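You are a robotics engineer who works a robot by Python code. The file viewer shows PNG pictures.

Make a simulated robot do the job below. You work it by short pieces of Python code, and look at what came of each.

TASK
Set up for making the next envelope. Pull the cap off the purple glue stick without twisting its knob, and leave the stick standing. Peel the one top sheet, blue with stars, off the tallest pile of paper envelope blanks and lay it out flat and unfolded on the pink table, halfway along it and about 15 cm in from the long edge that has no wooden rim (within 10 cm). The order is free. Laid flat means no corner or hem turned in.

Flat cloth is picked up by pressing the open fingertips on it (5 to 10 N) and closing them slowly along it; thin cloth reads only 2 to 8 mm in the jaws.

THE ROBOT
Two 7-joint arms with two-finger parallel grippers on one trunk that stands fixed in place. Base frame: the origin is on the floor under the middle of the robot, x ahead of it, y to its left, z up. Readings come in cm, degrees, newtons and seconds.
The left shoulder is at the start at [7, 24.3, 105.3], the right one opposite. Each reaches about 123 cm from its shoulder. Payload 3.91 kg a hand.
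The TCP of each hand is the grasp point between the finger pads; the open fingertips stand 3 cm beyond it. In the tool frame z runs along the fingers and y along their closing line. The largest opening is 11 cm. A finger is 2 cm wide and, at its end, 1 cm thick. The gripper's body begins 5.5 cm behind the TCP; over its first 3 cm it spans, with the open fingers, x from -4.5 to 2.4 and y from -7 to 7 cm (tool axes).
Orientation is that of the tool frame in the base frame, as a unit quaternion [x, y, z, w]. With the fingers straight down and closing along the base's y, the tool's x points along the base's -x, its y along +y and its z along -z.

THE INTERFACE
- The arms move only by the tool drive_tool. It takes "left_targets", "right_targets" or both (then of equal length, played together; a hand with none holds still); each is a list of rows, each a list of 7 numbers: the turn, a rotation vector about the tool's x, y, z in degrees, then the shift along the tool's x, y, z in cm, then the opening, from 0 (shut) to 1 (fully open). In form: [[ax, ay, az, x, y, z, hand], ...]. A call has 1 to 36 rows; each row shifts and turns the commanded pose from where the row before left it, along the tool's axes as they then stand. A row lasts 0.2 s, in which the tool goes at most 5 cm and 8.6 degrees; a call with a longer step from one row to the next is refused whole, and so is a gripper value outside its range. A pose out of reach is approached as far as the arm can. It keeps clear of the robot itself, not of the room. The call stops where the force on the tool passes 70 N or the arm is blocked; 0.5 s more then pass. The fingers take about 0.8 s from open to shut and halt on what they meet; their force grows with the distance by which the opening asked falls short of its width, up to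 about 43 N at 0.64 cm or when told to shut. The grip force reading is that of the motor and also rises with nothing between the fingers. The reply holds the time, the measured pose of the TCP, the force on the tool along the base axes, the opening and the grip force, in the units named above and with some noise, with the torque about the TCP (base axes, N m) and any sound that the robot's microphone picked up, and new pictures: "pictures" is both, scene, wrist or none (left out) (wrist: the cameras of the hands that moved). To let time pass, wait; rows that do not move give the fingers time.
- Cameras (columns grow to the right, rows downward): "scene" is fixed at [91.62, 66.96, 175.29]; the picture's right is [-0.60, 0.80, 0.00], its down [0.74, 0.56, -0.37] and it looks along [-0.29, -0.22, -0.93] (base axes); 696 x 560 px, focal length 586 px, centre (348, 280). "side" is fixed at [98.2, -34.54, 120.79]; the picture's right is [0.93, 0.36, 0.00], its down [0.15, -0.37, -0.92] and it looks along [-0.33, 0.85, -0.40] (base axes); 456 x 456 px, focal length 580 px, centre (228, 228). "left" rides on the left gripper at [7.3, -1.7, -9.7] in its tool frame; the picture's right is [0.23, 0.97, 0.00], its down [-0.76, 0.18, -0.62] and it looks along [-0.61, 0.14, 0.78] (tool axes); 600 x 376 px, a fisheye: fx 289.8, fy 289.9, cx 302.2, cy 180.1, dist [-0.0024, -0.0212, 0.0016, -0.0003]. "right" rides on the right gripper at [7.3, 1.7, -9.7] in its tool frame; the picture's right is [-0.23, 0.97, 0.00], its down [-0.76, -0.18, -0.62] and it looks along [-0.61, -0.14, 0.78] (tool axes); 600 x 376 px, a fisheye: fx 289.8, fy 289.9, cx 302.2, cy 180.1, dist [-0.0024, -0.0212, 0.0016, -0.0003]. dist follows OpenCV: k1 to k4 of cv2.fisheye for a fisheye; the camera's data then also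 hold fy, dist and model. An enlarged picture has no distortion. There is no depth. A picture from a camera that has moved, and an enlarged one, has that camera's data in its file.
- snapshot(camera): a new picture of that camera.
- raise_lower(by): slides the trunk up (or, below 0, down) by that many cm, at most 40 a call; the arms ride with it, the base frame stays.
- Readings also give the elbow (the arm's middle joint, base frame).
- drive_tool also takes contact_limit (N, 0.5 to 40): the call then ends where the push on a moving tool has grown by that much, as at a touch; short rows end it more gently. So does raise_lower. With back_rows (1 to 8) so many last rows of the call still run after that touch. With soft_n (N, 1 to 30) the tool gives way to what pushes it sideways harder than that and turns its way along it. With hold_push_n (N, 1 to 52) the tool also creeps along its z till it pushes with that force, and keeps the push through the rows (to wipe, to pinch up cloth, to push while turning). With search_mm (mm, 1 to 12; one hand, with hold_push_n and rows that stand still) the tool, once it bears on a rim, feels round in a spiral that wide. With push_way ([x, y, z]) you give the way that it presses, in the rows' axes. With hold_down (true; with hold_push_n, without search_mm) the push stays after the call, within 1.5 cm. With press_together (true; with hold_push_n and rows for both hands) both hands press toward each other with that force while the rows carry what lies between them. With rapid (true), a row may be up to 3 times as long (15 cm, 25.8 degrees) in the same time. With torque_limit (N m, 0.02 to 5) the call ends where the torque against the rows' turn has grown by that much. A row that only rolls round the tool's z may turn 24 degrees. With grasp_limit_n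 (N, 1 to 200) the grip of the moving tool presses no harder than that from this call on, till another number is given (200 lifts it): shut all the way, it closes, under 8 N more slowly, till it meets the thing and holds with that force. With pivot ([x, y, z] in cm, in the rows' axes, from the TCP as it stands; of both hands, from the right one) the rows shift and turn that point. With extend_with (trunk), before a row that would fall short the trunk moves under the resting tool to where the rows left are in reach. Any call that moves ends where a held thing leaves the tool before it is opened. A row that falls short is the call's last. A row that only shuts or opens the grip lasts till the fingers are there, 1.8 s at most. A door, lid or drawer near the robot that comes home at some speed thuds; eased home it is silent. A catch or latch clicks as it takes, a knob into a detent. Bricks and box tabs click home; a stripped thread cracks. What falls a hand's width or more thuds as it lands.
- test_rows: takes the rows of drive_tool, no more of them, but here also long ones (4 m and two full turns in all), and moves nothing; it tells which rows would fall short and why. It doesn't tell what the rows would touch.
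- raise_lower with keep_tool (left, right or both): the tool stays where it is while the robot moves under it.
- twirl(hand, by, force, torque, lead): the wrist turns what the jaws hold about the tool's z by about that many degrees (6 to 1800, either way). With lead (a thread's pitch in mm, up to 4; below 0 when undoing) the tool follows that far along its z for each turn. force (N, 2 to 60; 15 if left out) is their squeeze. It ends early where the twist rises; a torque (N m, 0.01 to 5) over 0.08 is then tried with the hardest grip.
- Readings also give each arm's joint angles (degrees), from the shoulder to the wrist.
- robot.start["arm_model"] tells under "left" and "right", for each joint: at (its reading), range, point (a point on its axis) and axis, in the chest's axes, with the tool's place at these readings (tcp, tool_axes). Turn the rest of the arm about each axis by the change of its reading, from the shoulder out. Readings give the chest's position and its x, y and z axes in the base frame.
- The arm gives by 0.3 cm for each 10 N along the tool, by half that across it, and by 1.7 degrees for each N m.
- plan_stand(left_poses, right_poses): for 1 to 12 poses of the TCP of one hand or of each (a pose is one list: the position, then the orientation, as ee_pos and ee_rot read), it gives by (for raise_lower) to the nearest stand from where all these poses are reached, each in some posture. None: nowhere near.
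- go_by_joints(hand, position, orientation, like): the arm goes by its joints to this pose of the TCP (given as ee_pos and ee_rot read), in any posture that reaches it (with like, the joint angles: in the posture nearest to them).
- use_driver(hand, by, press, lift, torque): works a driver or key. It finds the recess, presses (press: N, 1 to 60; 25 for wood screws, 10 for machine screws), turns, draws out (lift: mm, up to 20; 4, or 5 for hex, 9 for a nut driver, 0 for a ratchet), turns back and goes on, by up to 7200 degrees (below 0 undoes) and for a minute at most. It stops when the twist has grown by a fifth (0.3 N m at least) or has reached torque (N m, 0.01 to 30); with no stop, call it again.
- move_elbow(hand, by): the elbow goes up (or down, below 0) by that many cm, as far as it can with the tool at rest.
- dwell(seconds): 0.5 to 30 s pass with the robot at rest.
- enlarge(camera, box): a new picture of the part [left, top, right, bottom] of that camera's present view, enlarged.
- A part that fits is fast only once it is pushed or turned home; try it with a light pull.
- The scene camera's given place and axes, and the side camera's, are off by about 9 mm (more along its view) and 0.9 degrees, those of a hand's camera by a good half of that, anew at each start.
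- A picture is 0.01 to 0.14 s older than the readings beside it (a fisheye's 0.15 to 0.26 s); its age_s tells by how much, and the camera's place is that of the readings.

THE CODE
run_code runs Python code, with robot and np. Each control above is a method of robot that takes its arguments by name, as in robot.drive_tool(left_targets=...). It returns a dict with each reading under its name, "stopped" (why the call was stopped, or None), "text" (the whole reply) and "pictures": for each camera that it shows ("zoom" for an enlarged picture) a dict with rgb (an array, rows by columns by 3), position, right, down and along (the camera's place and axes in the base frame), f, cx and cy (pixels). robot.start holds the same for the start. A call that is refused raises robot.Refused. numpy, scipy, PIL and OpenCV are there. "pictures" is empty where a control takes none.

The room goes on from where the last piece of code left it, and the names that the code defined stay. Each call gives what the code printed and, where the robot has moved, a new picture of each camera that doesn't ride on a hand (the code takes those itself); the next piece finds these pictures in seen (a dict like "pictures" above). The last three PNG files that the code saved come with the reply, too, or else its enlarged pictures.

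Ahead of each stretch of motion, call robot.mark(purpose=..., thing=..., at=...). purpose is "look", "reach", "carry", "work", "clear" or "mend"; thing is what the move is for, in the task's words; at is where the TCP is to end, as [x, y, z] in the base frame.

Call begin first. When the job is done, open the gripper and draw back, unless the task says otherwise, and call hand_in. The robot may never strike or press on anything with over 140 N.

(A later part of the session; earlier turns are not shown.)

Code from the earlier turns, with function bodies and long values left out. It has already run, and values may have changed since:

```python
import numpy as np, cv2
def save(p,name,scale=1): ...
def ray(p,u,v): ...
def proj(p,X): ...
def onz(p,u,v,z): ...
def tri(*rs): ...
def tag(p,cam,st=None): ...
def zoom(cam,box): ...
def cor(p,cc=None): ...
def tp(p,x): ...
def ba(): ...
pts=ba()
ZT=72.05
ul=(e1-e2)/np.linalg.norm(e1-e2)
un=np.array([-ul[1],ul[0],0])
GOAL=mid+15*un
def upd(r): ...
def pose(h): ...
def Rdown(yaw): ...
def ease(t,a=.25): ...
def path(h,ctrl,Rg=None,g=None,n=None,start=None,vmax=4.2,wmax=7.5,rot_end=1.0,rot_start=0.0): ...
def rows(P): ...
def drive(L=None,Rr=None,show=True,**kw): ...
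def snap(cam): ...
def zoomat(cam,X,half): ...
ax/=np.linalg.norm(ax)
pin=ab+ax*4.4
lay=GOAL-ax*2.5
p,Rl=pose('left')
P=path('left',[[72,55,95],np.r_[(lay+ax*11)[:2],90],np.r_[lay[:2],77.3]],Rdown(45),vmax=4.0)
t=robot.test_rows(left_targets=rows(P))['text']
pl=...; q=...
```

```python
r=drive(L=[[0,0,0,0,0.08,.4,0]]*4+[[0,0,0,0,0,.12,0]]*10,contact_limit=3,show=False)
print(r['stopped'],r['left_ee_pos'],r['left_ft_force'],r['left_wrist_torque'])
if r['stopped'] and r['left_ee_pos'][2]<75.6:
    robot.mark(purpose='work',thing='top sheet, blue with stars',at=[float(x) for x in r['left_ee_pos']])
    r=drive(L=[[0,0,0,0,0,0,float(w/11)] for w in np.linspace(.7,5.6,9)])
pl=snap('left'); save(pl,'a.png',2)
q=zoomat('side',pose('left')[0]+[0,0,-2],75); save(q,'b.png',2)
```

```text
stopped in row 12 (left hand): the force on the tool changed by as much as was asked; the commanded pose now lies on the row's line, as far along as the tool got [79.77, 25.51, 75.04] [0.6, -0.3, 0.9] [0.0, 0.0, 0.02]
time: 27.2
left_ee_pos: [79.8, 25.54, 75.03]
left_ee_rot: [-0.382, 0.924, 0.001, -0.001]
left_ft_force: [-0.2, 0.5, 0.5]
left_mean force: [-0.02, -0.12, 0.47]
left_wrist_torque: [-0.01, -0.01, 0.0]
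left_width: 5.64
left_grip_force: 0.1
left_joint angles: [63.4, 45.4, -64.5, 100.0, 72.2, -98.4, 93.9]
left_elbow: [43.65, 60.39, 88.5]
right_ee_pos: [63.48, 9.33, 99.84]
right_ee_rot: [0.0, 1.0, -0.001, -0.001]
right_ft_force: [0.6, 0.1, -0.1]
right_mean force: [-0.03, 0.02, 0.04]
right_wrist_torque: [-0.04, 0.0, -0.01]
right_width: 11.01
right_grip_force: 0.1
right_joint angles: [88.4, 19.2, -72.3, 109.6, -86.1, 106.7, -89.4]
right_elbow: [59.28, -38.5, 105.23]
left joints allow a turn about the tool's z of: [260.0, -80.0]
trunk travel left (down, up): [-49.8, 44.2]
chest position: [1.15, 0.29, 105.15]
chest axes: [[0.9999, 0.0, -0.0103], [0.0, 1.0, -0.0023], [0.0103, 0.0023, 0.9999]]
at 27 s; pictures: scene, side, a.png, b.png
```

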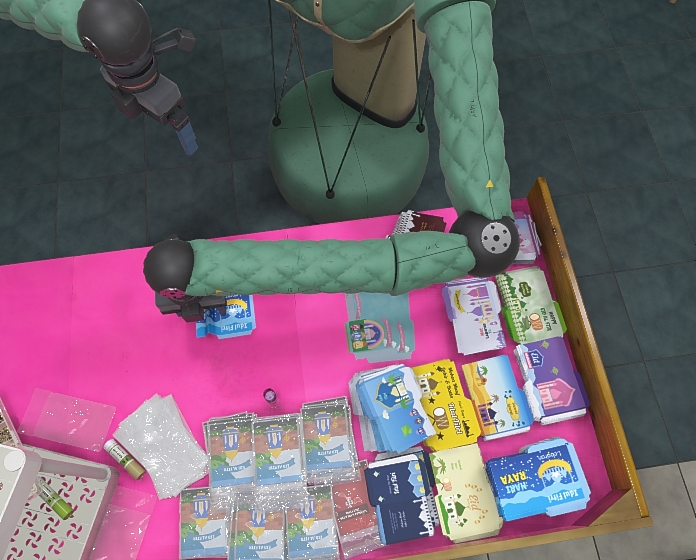

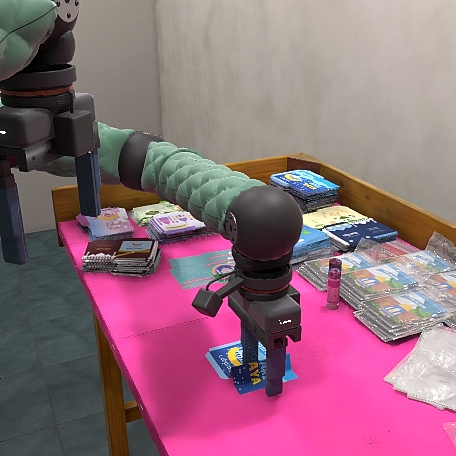

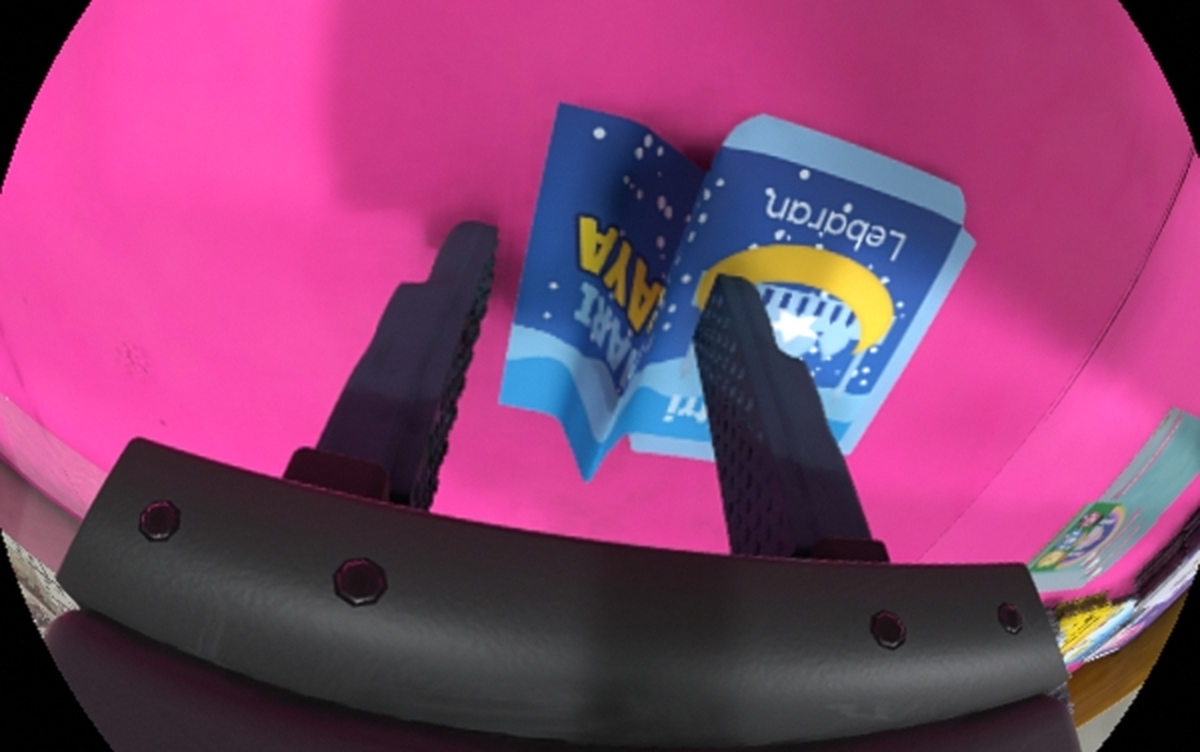

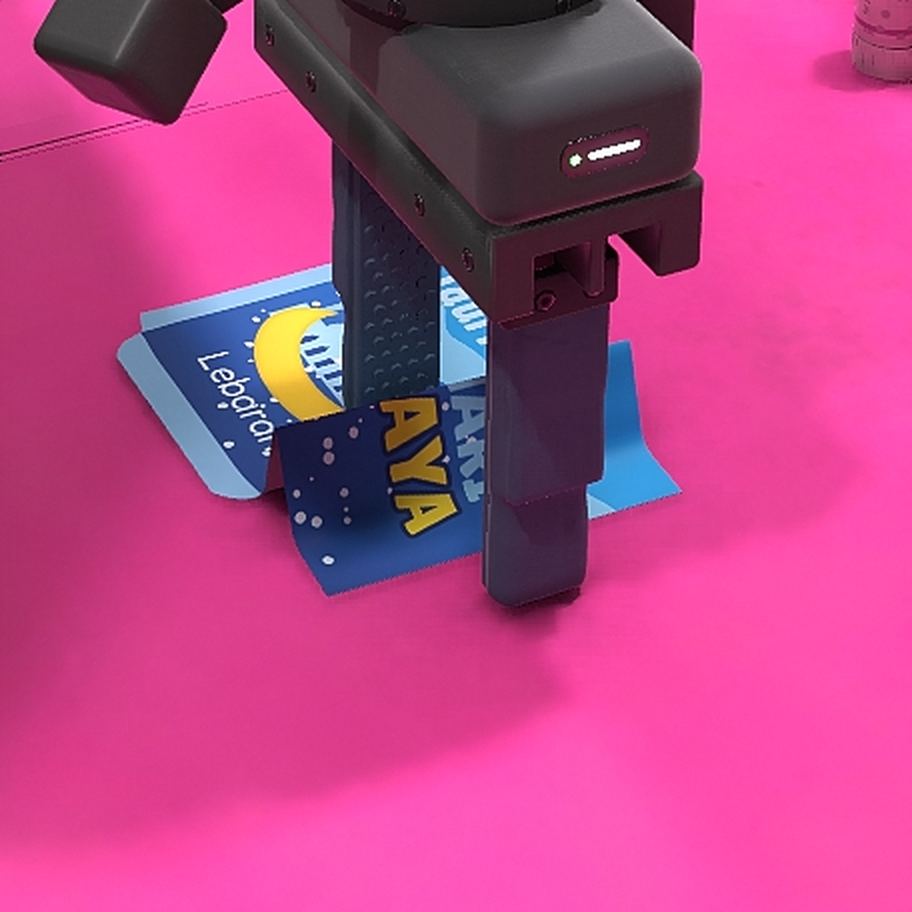

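```python
p,Rl=pose('left')
def tool(X): return Rl.inv().apply(X-p)
for n,(a1,b1) in {'A':((560,102),(328,596)),'B':((499,403),(683,491)),'ridgeA':((709,172),(276,428)),'ridgeB':((587,484),(631,340)),'C':((975,238),(139,312)),'dot':((599,132),(328,560))}.items():
    X,e=tri(ray(cor(pl),a1[0]/2,a1[1]/2),ray(cor(q),b1[0]/2,b1[1]/2)); print(n,X,tool(X),e)
z=zoom('left',[220,35,420,235]); save(z,'a.png',1.5)
```

```text
A [78.34 21.33 72.21] [ 4.01 -1.96  2.82] [0.01 0.01]
B [84.32 27.09 72.15] [-4.3  -2.1   2.87] [0.1 0.1]
ridgeA [76.49 23.23 74.59] [3.98 0.7  0.44] [0.03 0.03]
ridgeB [82.61 28.98 74.36] [-4.42  0.45  0.66] [0.09 0.09]
C [71.44 28.12 73.05] [4.09 7.72 2.01] [0.08 0.08]
dot [78.01 22.24 72.34] [ 3.59 -1.08  2.69] [0.01 0.01]
at 27 s; pictures: a.png
```

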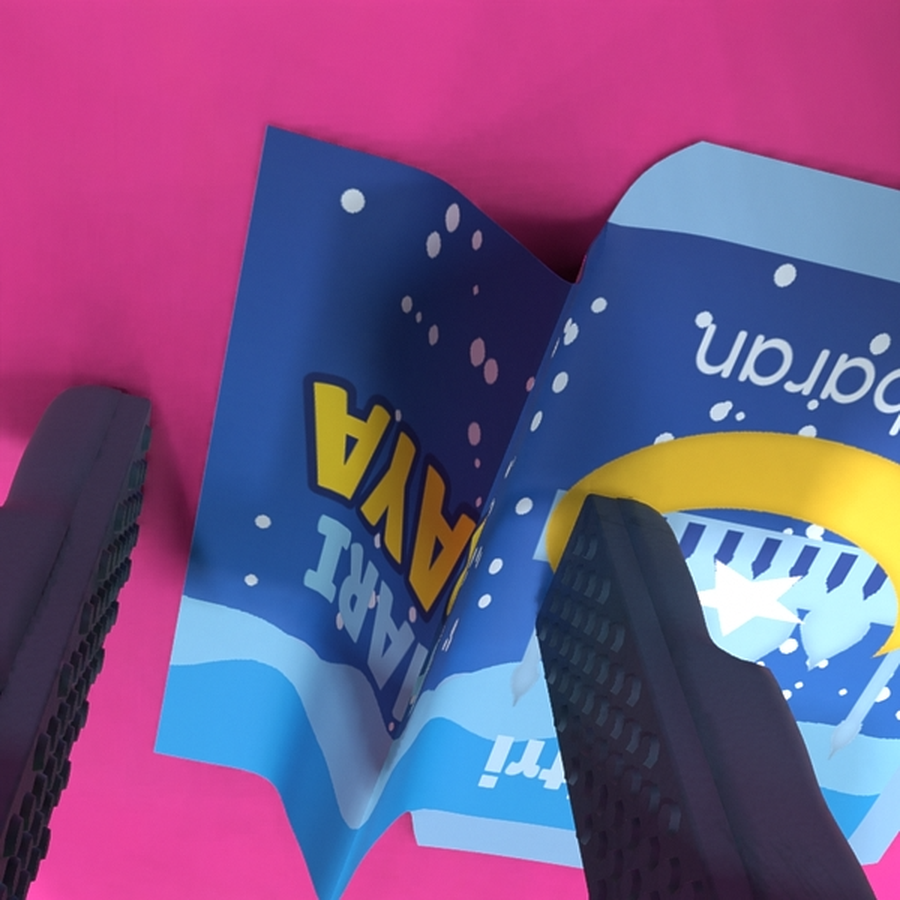

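```python
robot.mark(purpose='mend',thing='top sheet, blue with stars',at=[float(x) for x in p+Rl.apply([-.1,.95,0])])
r=drive(L=[[0,0,0,0,0,-.6,5.6/11],[0,0,0,0,.2,-.4,5.2/11],[0,0,0,-.05,.4,0,4.4/11],[0,0,0,-.05,.35,0,3.9/11]],show=False)
print(r['left_ee_pos'],tool(pose('left')[0]),r['left_width'])
pl=snap('left'); save(pl,'a.png',2)
q=zoomat('side',pose('left')[0]+[0,0,-2],75); save(q,'b.png',2)
```

```text
[79.15, 26.23, 76.09] [-0.03  0.95 -1.06] 4.16
at 28 s; pictures: scene, side, a.png, b.png
```

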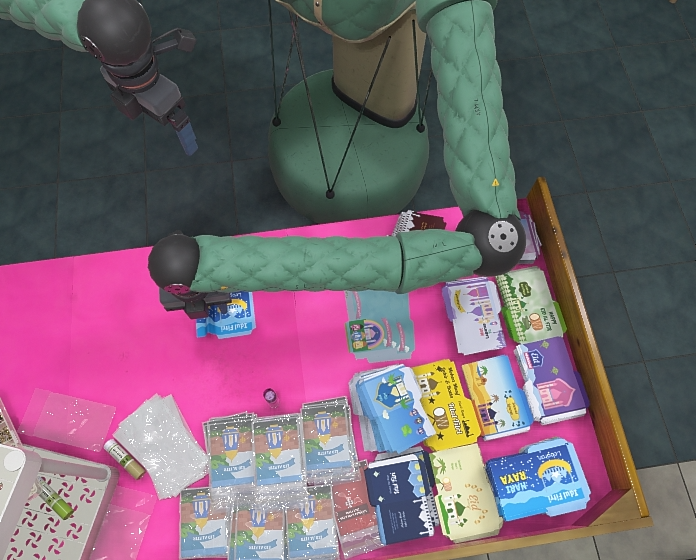

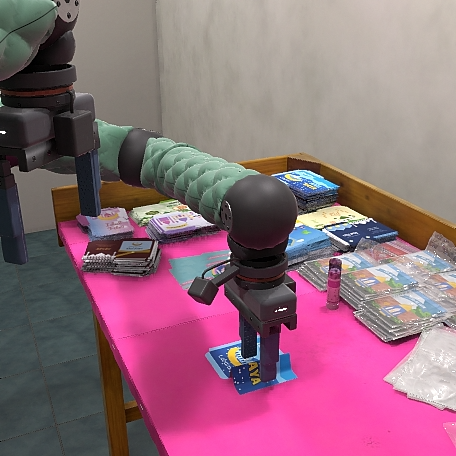

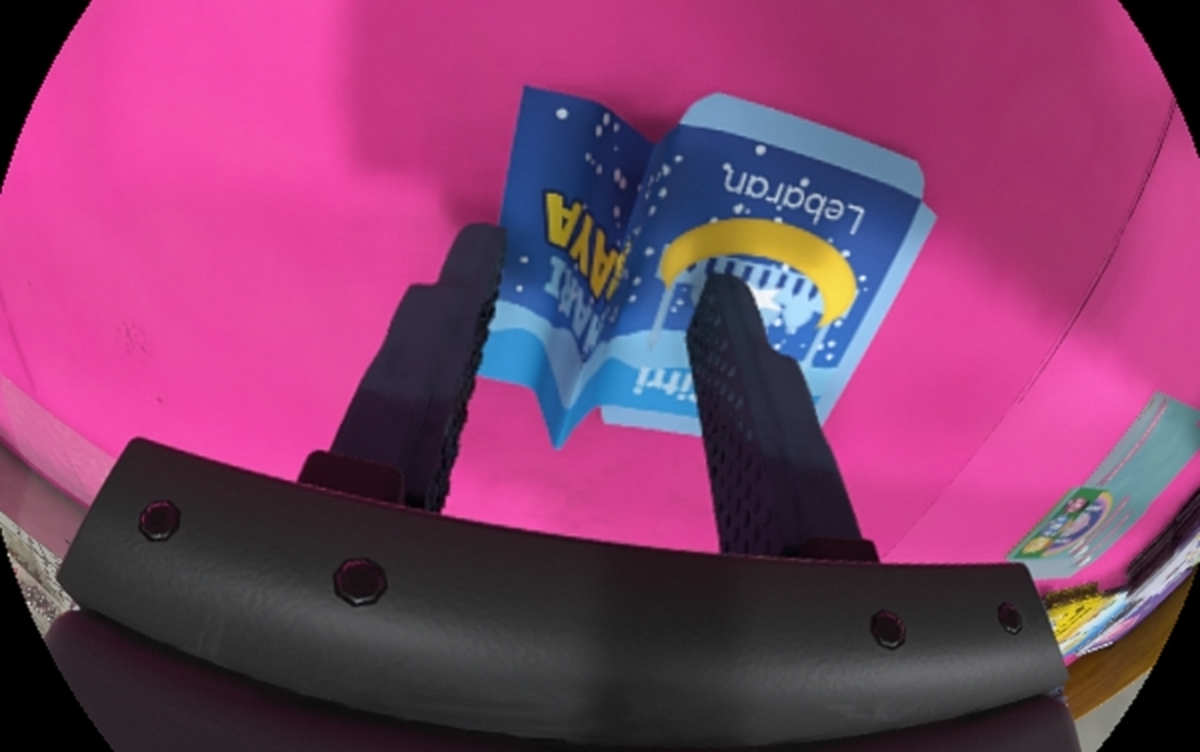

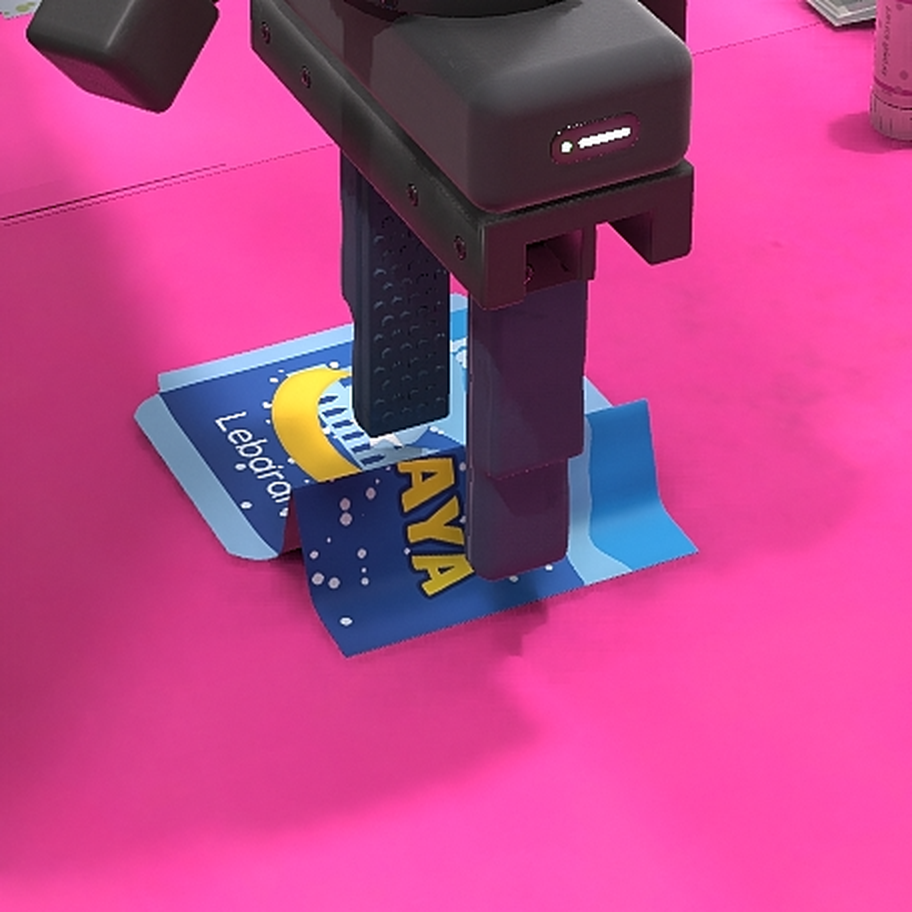

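```python
g0=3.6/11
r=drive(L=[[0,0,0,0,.1,.35,g0]]*2+[[0,0,0,0,0,.12,g0]]*8,contact_limit=4,show=False)
print(r['stopped'],r['left_ee_pos'],r['left_ft_force'],r['left_width'])
r=drive(L=[[0,0,0,0,0,0,g0]]*4+[[0,0,0,0,0,0,float(w/11)] for w in np.linspace(4,7.8,11)]+[[0,0,0,0,0,0,7.8/11]]*2,hold_push_n=7)
pl=snap('left'); save(pl,'a.png',2)
q=zoomat('side',pose('left')[0]+[0,0,-2],75); save(q,'b.png',2)
```

```text
stopped in row 8 (left hand): the force on the tool changed by as much as was asked; the commanded pose now lies on the row's line, as far along as the tool got [79.09, 26.45, 75.07] [-0.5, 0.4, 0.4] 3.53
time: 39.4
left_ee_pos: [79.13, 26.4, 75.05]
left_ee_rot: [-0.382, 0.924, 0.001, 0.002]
left_ft_force: [-0.1, 0.6, 8.4]
left_mean force: [-0.45, -0.16, 6.6]
left_wrist_torque: [0.06, 0.17, 0.02]
left_width: 7.78
left_grip_force: 0.0
left_joint angles: [62.7, 46.4, -63.9, 101.2, 71.8, -98.5, 93.9]
left_elbow: [43.11, 61.12, 88.43]
right_ee_pos: [63.46, 9.33, 99.86]
right_ee_rot: [0.0, 1.0, -0.001, -0.001]
right_ft_force: [-0.3, -0.4, -0.2]
right_mean force: [0.04, 0.04, 0.01]
right_wrist_torque: [-0.02, -0.04, 0.0]
right_width: 11.01
right_grip_force: 0.1
right_joint angles: [88.3, 19.2, -72.3, 109.6, -86.1, 106.7, -89.4]
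right_elbow: [59.28, -38.5, 105.23]
left joints allow a turn about the tool's z of: [260.0, -80.0]
trunk travel left (down, up): [-49.8, 44.2]
chest position: [1.0, 0.17, 105.25]
chest axes: [[1.0, 0.0, -0.0097], [0.0, 1.0, -0.0021], [0.0097, 0.0021, 1.0]]
at 39 s; pictures: scene, side, a.png, b.png
```

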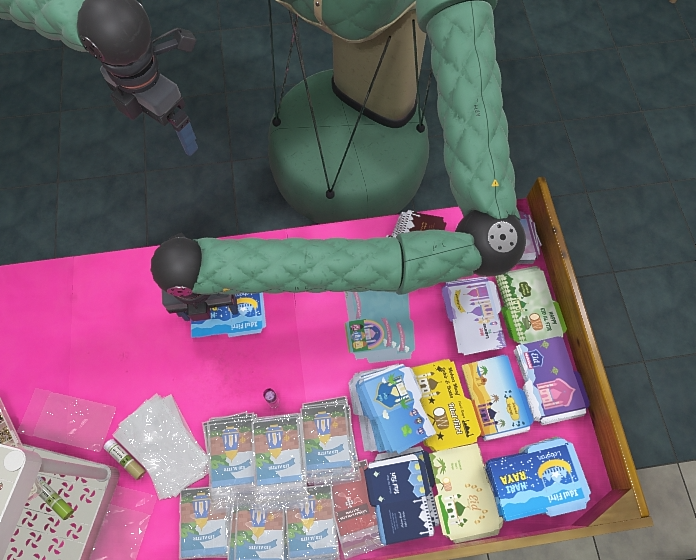

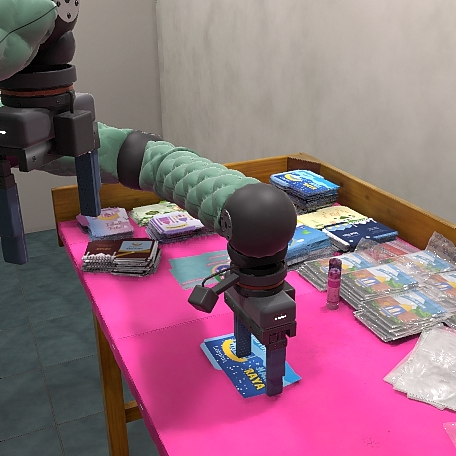

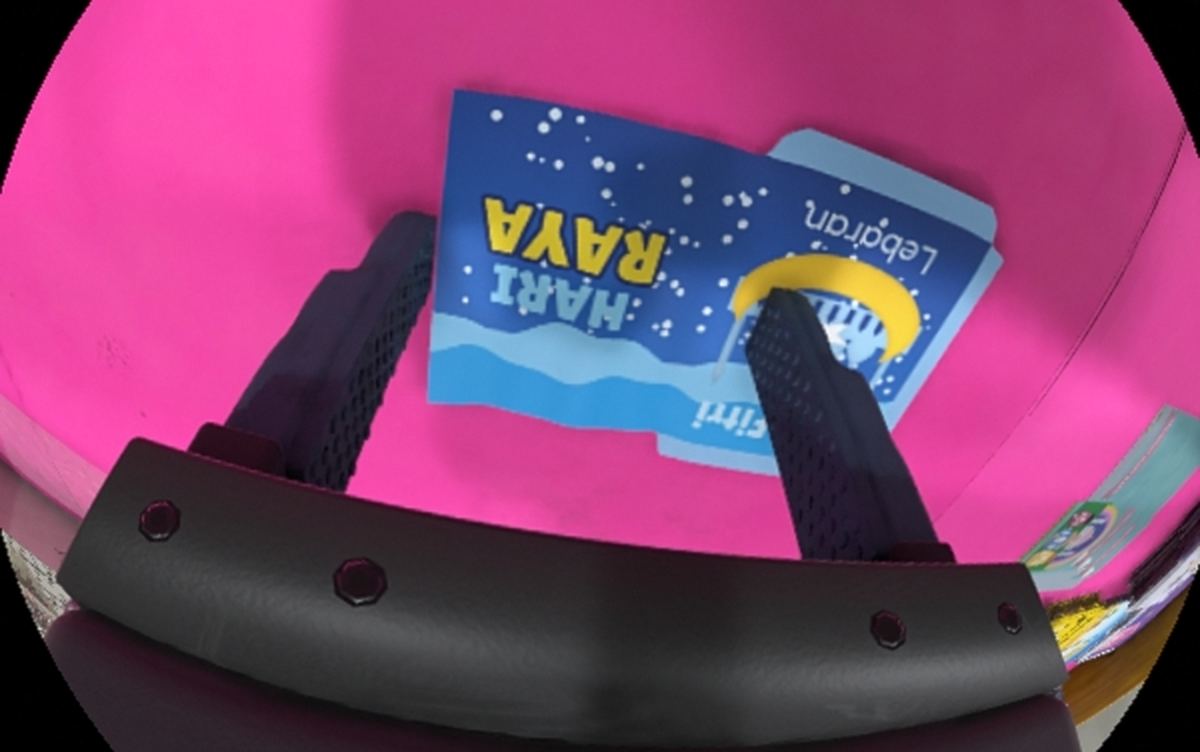

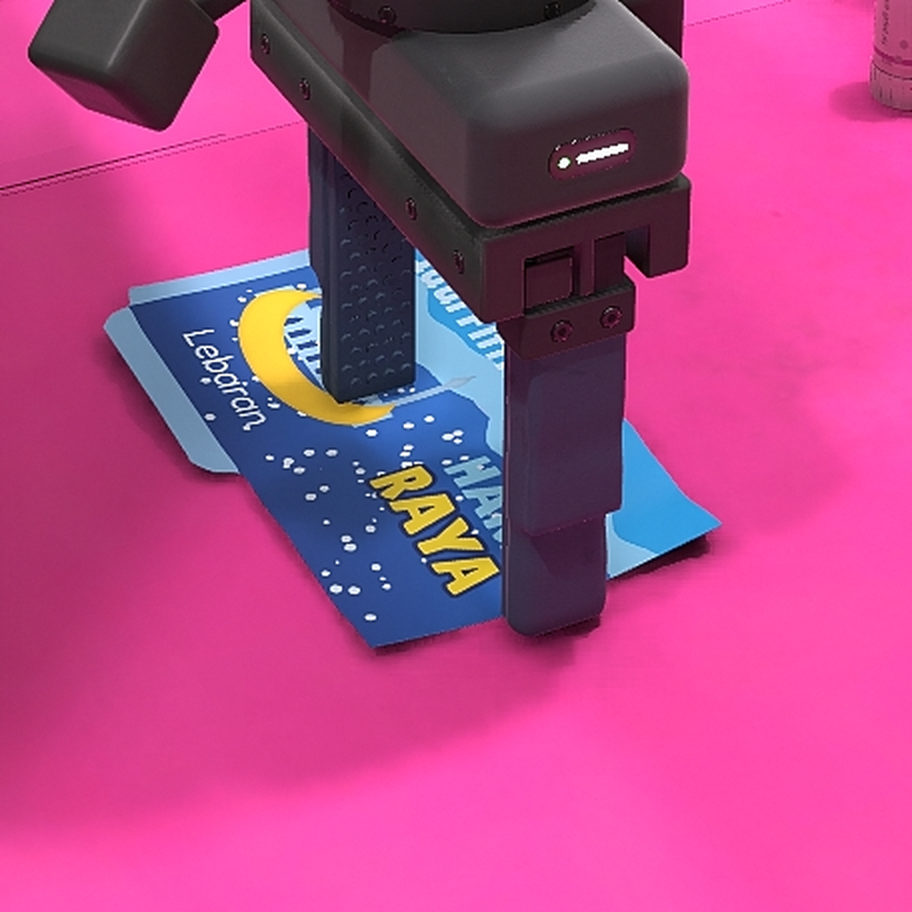

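```python
p,Rl=pose('left')
tgt=p+[.5,2,8]
robot.mark(purpose='clear',thing='top sheet, blue with stars',at=[float(x) for x in tgt])
r=drive(L=rows(path('left',[p+[0,0,5],tgt],n=5)),show=False)
print(r['left_ee_pos'],r['left_ft_force'],r['left_width'])
pl=snap('left')
zl=zoomat('left',GOAL+[0,.8,0],115); save(zl,'a.png',1.5)
q=zoomat('side',GOAL+[0,.8,0],60); save(q,'b.png',2)
```

```text
[79.49, 28.52, 82.71] [0.0, 0.0, -0.4] 7.82
at 41 s; pictures: scene, side, a.png, b.png
```

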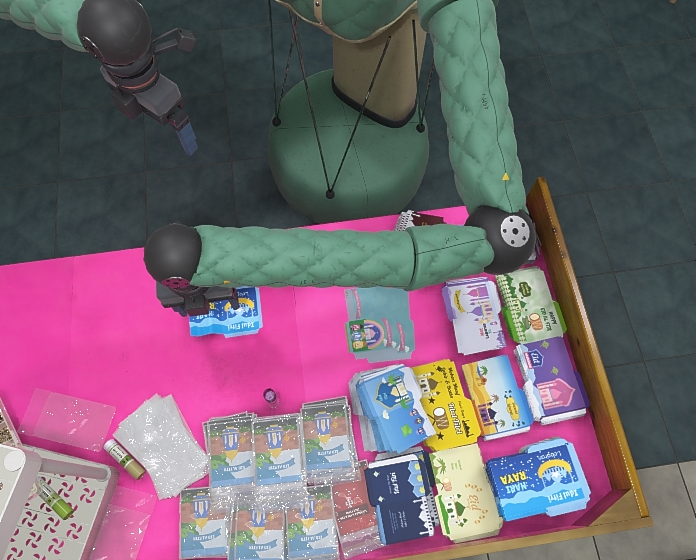

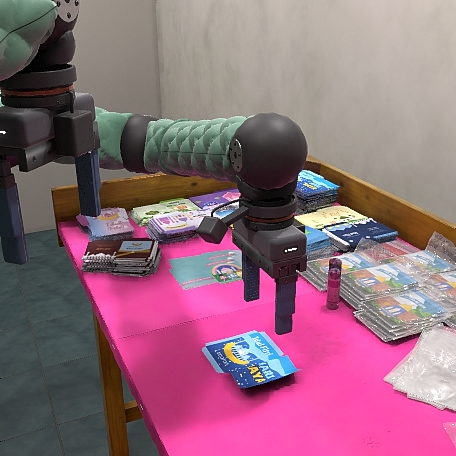

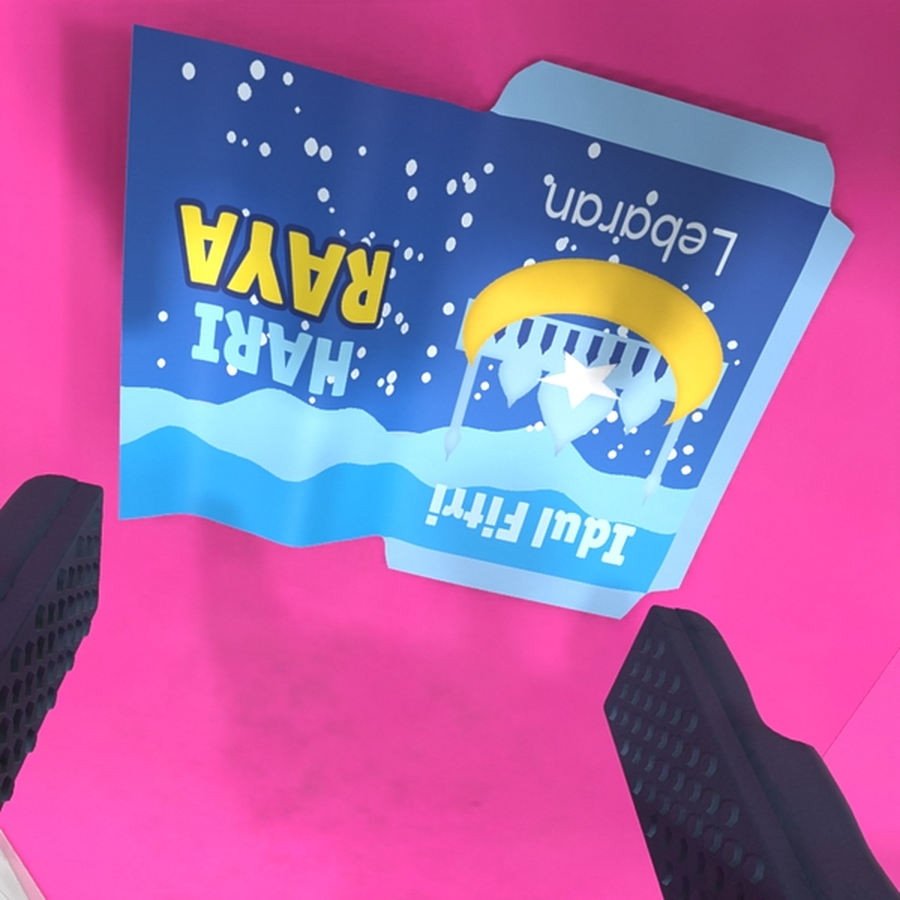

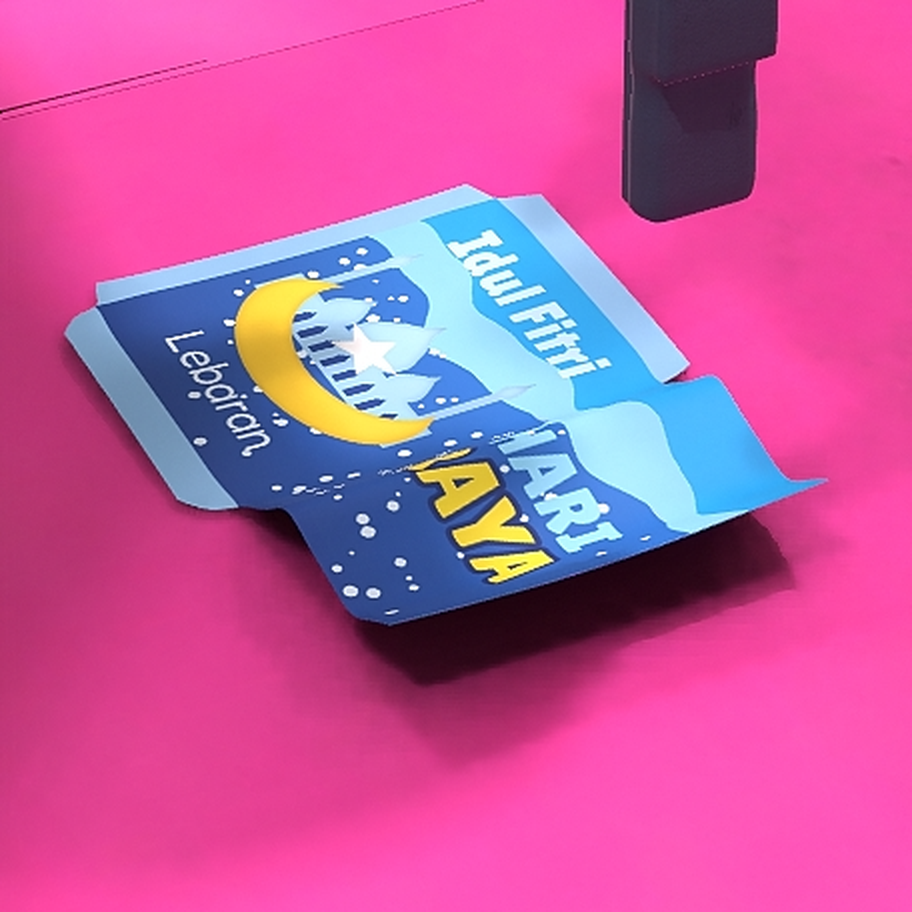

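```python
def tb(X): return np.array([(X-GOAL)@ul,(X-GOAL)@un,X[2]-ZT])
for n,(a1,b1) in {'A':((134,24),(388,625)),'B':((120,519),(828,479)),'valB':((195,514),(787,479)),'ridgeB':((298,547),(720,377)),'notchB':((384,537),(665,383)),'E':((389,567),(687,364)),'notchA':((491,111),(238,507)),'C':((854,234),(98,283)),'D':((680,588),(466,184)),'star':((580,378),(368,350)),'flapA':((543,61),(176,497)),'flapC':((826,143),(65,333)),'flapD':((620,618),(541,195)),'dot':((257,70),(350,591)),'dot2':((311,146),(362,519))}.items():
    X,e=tri(ray(cor(zl),a1[0]/1.5,a1[1]/1.5),ray(cor(q),b1[0]/2,b1[1]/2)); print(n,X,tb(X),e)
```

```text
A [79.14 20.83 73.87] [ 5.17 -3.43  1.82] [0.08 0.08]
B [84.87 26.82 73.99] [4.97 4.85 1.94] [0.02 0.02]
valB [83.92 27.84 73.02] [3.59 4.9  0.97] [0.01 0.01]
ridgeB [82.26 29.43 73.64] [1.29 4.85 1.59] [0. 0.]
notchB [80.93 30.78 72.28] [-0.61  4.85  0.23] [0.02 0.02]
E [81.19 31.44 72.34] [-0.89  5.5   0.29] [0.05 0.05]
notchA [75.01 24.86 72.22] [-0.6  -3.52  0.17] [0.1 0.1]
C [70.19 30.1  72.31] [-7.72 -3.23  0.26] [0.11 0.11]
D [75.63 35.45 72.47] [-7.66  4.41  0.42] [0.06 0.06]
star [75.62 29.81 72.35] [-3.68  0.41  0.3 ] [0.06 0.06]
flapA [73.93 24.69 72.26] [-1.25 -4.4   0.21] [0.11 0.11]
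flapC [70.24 28.38 72.34] [-6.46 -4.4   0.29] [0.11 0.11]
flapD [77.15 35.41 72.59] [-6.56  5.45  0.54] [0.05 0.05]
dot [77.99 22.26 73.18] [ 3.34 -3.25  1.13] [0.08 0.08]
dot2 [77.77 23.54 73.66] [ 2.28 -2.5   1.61] [0.11 0.11]
at 41 s; pictures: none, as the robot has not moved
```

```python
upd(robot.dwell(seconds=5))
q2=zoomat('side',GOAL+[0,.8,0],60); save(q2,'b.png',2)
zl2=zoomat('left',np.array([82.3,29.4,73]),50); save(zl2,'a.png',1.5)
def pinkmask(p):
    im=p['rgb'].astype(int); return (im[...,0]>im[...,2]+5)
def onv(p,u,v,vv):
    o,d=ray(cor(p),u,v); return o+d*(vv-(o-GOAL)@un)/(d@un)
m=~pinkmask(zl)
for u in range(82,256,6):
    v=330
    while m[v,u]: v+=1
    print(tb(onv(zl,u+.5,v,4.85))[[0,2]],end=' ')
```

```text
[4.88 2.  ] [4.73 1.86] [4.56 1.78] [4.41 1.64] [4.25 1.49] [4.08 1.41] [3.91 1.26] [3.74 1.18] [3.55 1.16] [3.35 1.21] [3.14 1.26] [2.94 1.31] [2.74 1.36] [2.54 1.41] [2.34 1.46] [2.14 1.5 ] [1.94 1.55] [1.74 1.67] [1.55 1.65] [1.35 1.63] [1.16 1.55] [0.97 1.47] [0.79 1.25] [0.6 1.1] [0.4  1.01] [0.2  0.85] [0.   0.69] [-0.2   0.53] [-0.41  0.36]
at 46 s; pictures: scene, side, b.png, a.png
```

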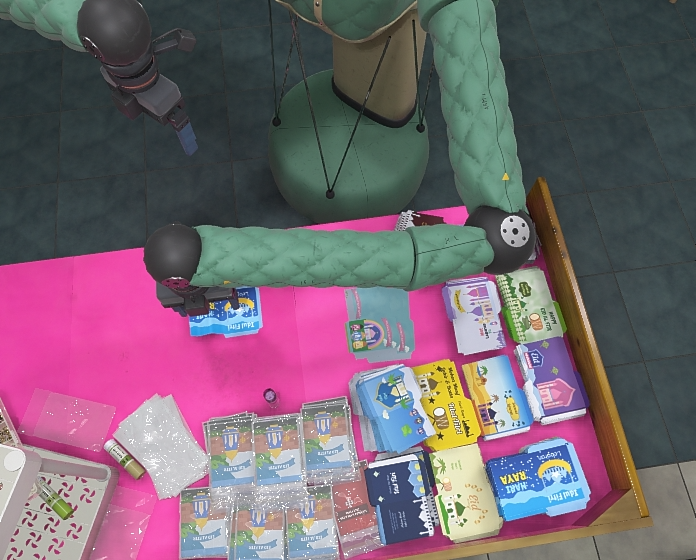

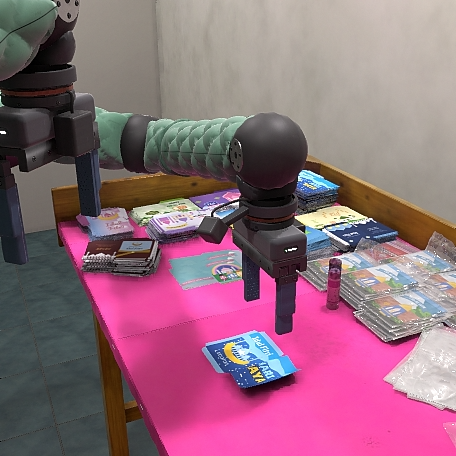

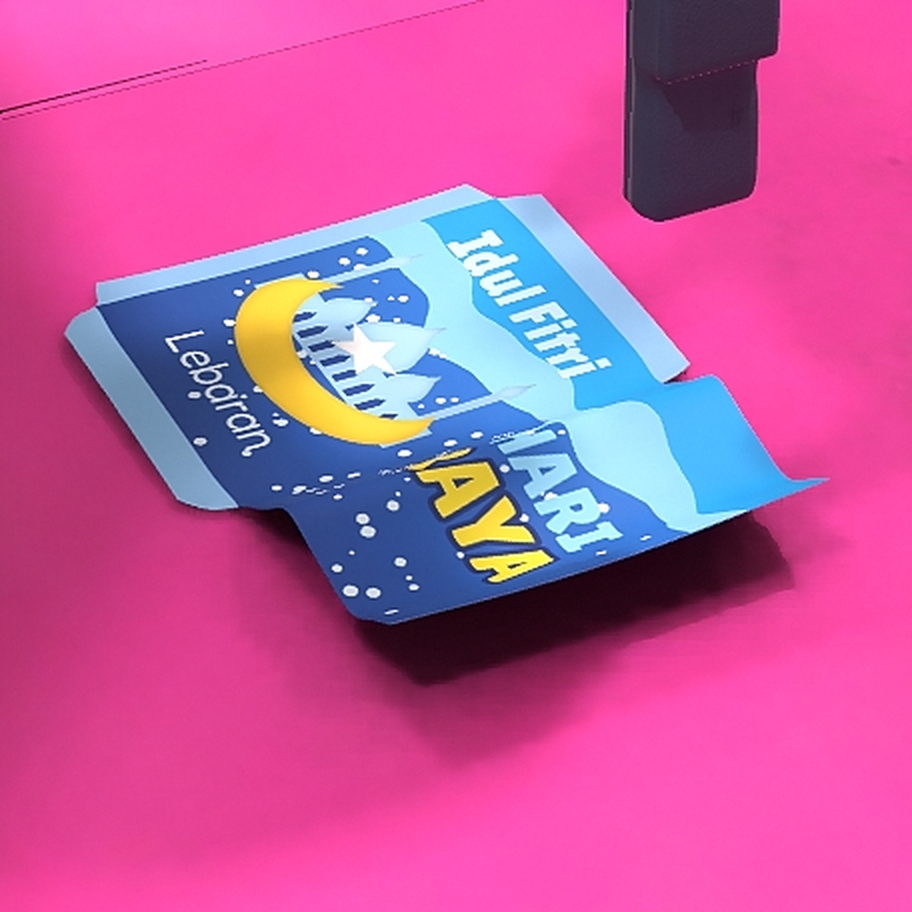

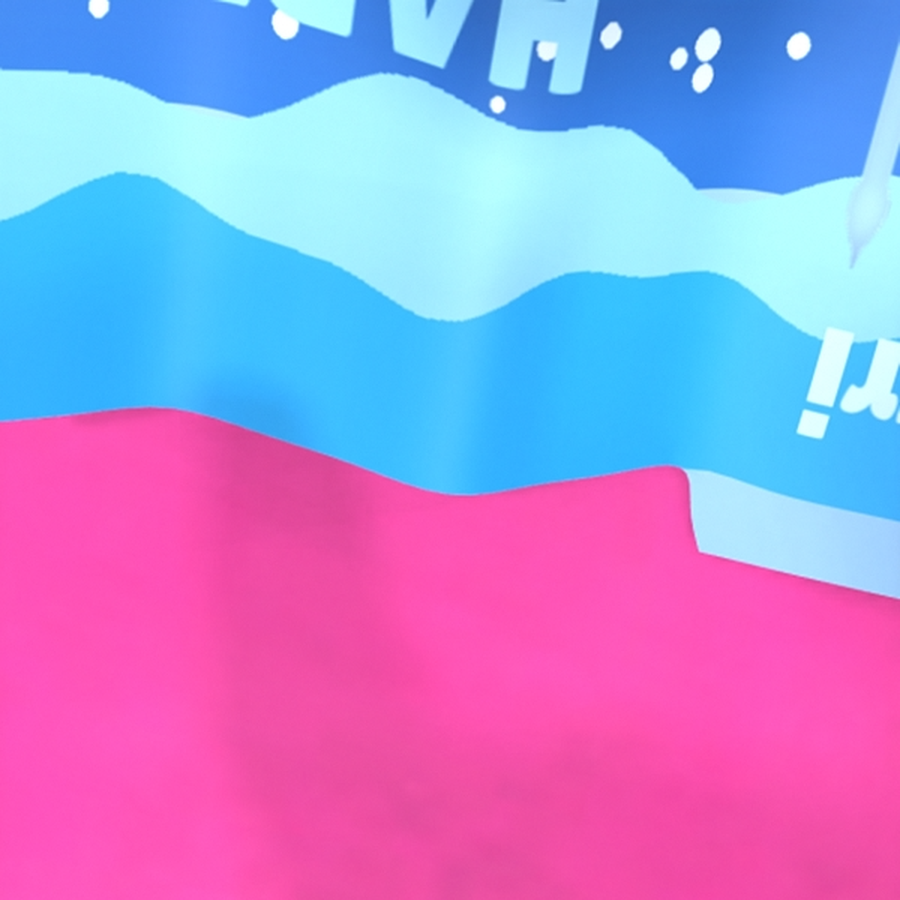

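```python
from scipy.optimize import minimize
def solve(phi,rest,ty,h,pins=(),dist=None):
    N=len(phi); T=np.tril(np.ones((N+1,N)),-1)
    def f(x):
        ph=x[:N]; z=x[N]+h*T@np.sin(ph); X=h*T@np.cos(ph)
        e=np.diff(ph)-rest; m=np.clip(e,-ty,ty); E=np.sum(m*e-.5*m*m)+.01*np.sum((e-m)**2); m=m+.02*(e-m)
        g=np.zeros(N+1); g[1:N]+=m; g[:N-1]-=m
        pen=np.minimum(z,0)
        for i in pins: pen[i]=z[i]
        E+=200*np.sum(pen**2)+.001*z.sum(); gz=400*pen+.001; gx=np.zeros(N+1)
        if dist: i,j,d=dist; c=X[j]-X[i]-d; E+=200*c*c; gx[j]=400*c; gx[i]=-400*c
        g[:N]+=h*np.cos(ph)*(gz@T)-h*np.sin(ph)*(gx@T); g[N]=gz.sum()
        return E,g
    z0=-(h*T@np.sin(phi)).min()
    s=minimize(f,np.r_[phi,z0],jac=True,method='L-BFGS-B',options=dict(maxiter=3000,ftol=1e-13))
    ph=s.x[:N]; e=np.diff(ph)-rest
    return ph,rest+e-np.clip(e,-ty,ty),s.x[N]+h*T@np.sin(ph),h*T@np.cos(ph)
def pinch(rest,ty,h,i,j,dl):
    N=len(rest)+1; ph=np.r_[0,np.cumsum(rest)]; ph-=ph[-3]
    pins=[k for k in (i-1,i,j,j+1) if 0<=k<=N]
    ph,rest,z,X=solve(ph,rest,ty,h,pins)
    ph[i:j]+=.1*np.sin(2*np.pi*(np.arange(j-i)+.5)/(j-i))
    for d in np.arange(.1,dl+.01,.1): ph,rest,z,X=solve(ph,rest,ty,h,pins,(i,j,(j-i)*h-d))
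    hb=z.max(); ph,rest,z,X=solve(ph,rest,ty,h)
    return rest,hb,z,X
h=.8
for ty in (36,46):
  rest0=np.zeros(16); rest0[[1,4,7]]=np.radians([48,-51,36])
  for i,j in ((5,11),(5,12),(5,13),(4,12)):
    for dl in (.5,.9,1.3):
        r_,hb,z,X=pinch(rest0.copy(),np.radians(ty),h,i,j,dl)
        print(ty,i,j,dl,'bow',round(hb,2),'max',round(z.max(),2),'len',round(X[-1],2),np.degrees(r_).round().astype(int))
  for j in (4,5,6):
    for dl in (.3,.6,.9):
        r_,hb,z,X=pinch(rest0.copy(),np.radians(ty),h,0,j,dl)
        print(ty,0,j,dl,'bow',round(hb,2),'max',round(z.max(),2),'len',round(X[-1],2),np.degrees(r_).round().astype(int))
```

```text
36 5 11 0.5 bow 1.19 max 0.99 len 13.05 [  0  48   0   0 -37   0   0  36 -40   0   0   0   0   0   0   0]
36 5 11 0.9 bow 1.19 max 1.8 len 12.72 [  0  48   0   0 -37   0   0  36 -65   0   9   0   0   0   0   0]
36 5 11 1.3 bow 1.35 max 2.23 len 12.31 [  0  48   0   0 -37   0   0  36 -83   0  21   0   0   0   0   0]
36 5 12 0.5 bow 1.19 max 1.01 len 13.06 [  0  48   0   0 -37   0   0  36   0 -12   0   0   0   0   0   0]
36 5 12 0.9 bow 1.19 max 1.14 len 12.92 [  0  48   0   0 -37   0   0  36   0 -41   0   9   0   0   0   0]
36 5 12 1.3 bow 1.36 max 1.09 len 12.8 [  0  48   0   0 -37   0   0  36   0 -60   0  22   0   0   0   0]
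36 5 13 0.5 bow 1.19 max 1.95 len 12.86 [  0  48   0   0 -37   0   0  36   0   0   0   0   0   0   0   0]
36 5 13 0.9 bow 1.34 max 0.8 len 13.07 [  0  48   0   0 -37   0   0  36   0 -22   0   0   0   0   0   0]
36 5 13 1.3 bow 1.62 max 1.05 len 12.94 [  0  48   0   0 -37   0   0  36   0 -42   0   0   2   0   0   0]
36 4 12 0.5 bow 1.19 max 2.0 len 12.73 [  0  48   0  19 -51   0   0  36   0   0   0   0   0   0   0   0]
36 4 12 0.9 bow 1.19 max 2.79 len 12.26 [  0  48   0  38 -51   0   0  36   0   0   0   0   0   0   0   0]
36 4 12 1.3 bow 1.19 max 1.7 len 12.5 [  0  48   0  50 -51 -25   0  36   0   0   0   0   0   0   0   0]
36 0 4 0.3 bow 3.68 max 1.51 len 13.04 [-35  48   0   0 -37   0   0  36   0   0   0   0   0   0   0   0]
36 0 4 0.6 bow 3.68 max 1.44 len 12.96 [-66  48   0   0 -37   0   0  36   0   0   0   0   0   0   0   0]
36 0 4 0.9 bow 3.68 max 1.44 len 12.77 [-89  48   0   0 -37   0   0  36   0   0   0   0   0   0   0   0]
36 0 5 0.3 bow 3.68 max 1.09 len 13.13 [-35  48   0   0 -37   0   0  36   0   0   0   0   0   0   0   0]
36 0 5 0.6 bow 3.68 max 1.44 len 12.96 [-66  48   0   0 -37   0   0  36   0   0   0   0   0   0   0   0]
36 0 5 0.9 bow 3.68 max 1.12 len 12.77 [-89  48   0   0 -37   0   0  36   0   0   0   0   0   0   0   0]
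36 0 6 0.3 bow 3.72 max 1.17 len 12.92 [  0  48   0   0 -51   5   0  36   0   0   0   0   0   0   0   0]
36 0 6 0.6 bow 3.72 max 2.92 len 12.51 [  0  48   0   0 -51  23   0  36   0   0   0   0   0   0   0   0]
36 0 6 0.9 bow 3.72 max 3.66 len 11.89 [  0  48   0   0 -51  36   0  36   0   0   0   0   0   0   0   0]
46 5 11 0.5 bow 1.19 max 1.0 len 13.04 [  0  48   0   0 -47   0   0  36 -26   0   0   0   0   0   0   0]
46 5 11 0.9 bow 1.19 max 1.16 len 12.92 [  0  48   0   0 -47   0   0  36 -53   0   0   0   0   0   0   0]
46 5 11 1.3 bow 1.36 max 2.11 len 12.34 [  0  48   0   0 -47   0   0  36 -71   0  12   0   0   0   0   0]
46 5 12 0.5 bow 1.19 max 1.3 len 12.93 [  0  48   0   0 -47   0   0  36   0   0   0   0   0   0   0   0]
46 5 12 0.9 bow 1.28 max 0.92 len 13.03 [  0  48   0   0 -47   0   0  36 -22   0   0   0   0   0   0   0]
46 5 12 1.3 bow 1.56 max 1.42 len 12.81 [  0  48   0   0 -47   0   0  36 -46   0   0   0   0   0   0   0]
46 5 13 0.5 bow 1.19 max 1.3 len 12.93 [  0  48   0   0 -47   0   0  36   0   0   0   0   0   0   0   0]
46 5 13 0.9 bow 1.35 max 1.3 len 12.93 [  0  48   0   0 -47   0   0  36   0   0   0   0   0   0   0   0]
46 5 13 1.3 bow 1.64 max 1.07 len 12.97 [  0  48   0   0 -47   0   0  36   0 -16   0   0   0   0   0   0]
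46 4 12 0.5 bow 1.19 max 1.46 len 12.88 [  0  48   0   8 -51   0   0  36   0   0   0   0   0   0   0   0]
46 4 12 0.9 bow 1.19 max 2.02 len 12.68 [  0  48   0  27 -51   0   0  36   0   0   0   0   0   0   0   0]
46 4 12 1.3 bow 1.19 max 2.72 len 12.25 [  0  48   0  42 -51  -4   0  36   0   0   0   0   0   0   0   0]
46 0 4 0.3 bow 3.69 max 0.94 len 13.07 [-24  48   0   0 -47   0   0  36   0   0   0   0   0   0   0   0]
46 0 4 0.6 bow 3.69 max 1.24 len 12.95 [-56  48   0   0 -47   0   0  36   0   0   0   0   0   0   0   0]
46 0 4 0.9 bow 3.69 max 1.24 len 12.77 [-78  48   0   0 -47   0   0  36   0   0   0   0   0   0   0   0]
46 0 5 0.3 bow 3.69 max 1.24 len 13.03 [-24  48   0   0 -47   0   0  36   0   0   0   0   0   0   0   0]
46 0 5 0.6 bow 3.69 max 1.24 len 12.95 [-56  48   0   0 -47   0   0  36   0   0   0   0   0   0   0   0]
46 0 5 0.9 bow 3.69 max 1.24 len 12.77 [-78  48   0   0 -47   0   0  36   0   0   0   0   0   0   0   0]
46 0 6 0.3 bow 3.72 max 1.24 len 12.92 [  0  48   0   0 -51   0   0  36   0   0   0   0   0   0   0   0]
46 0 6 0.6 bow 3.72 max 1.34 len 12.94 [  0  48   0   0 -51  11   0  36   0   0   0   0   0   0   0   0]
46 0 6 0.9 bow 3.72 max 2.86 len 12.43 [  0  48   0   0 -51  24   0  36   0   0   0   0   0   0   0   0]
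at 46 s; pictures: none, as the robot has not moved
```

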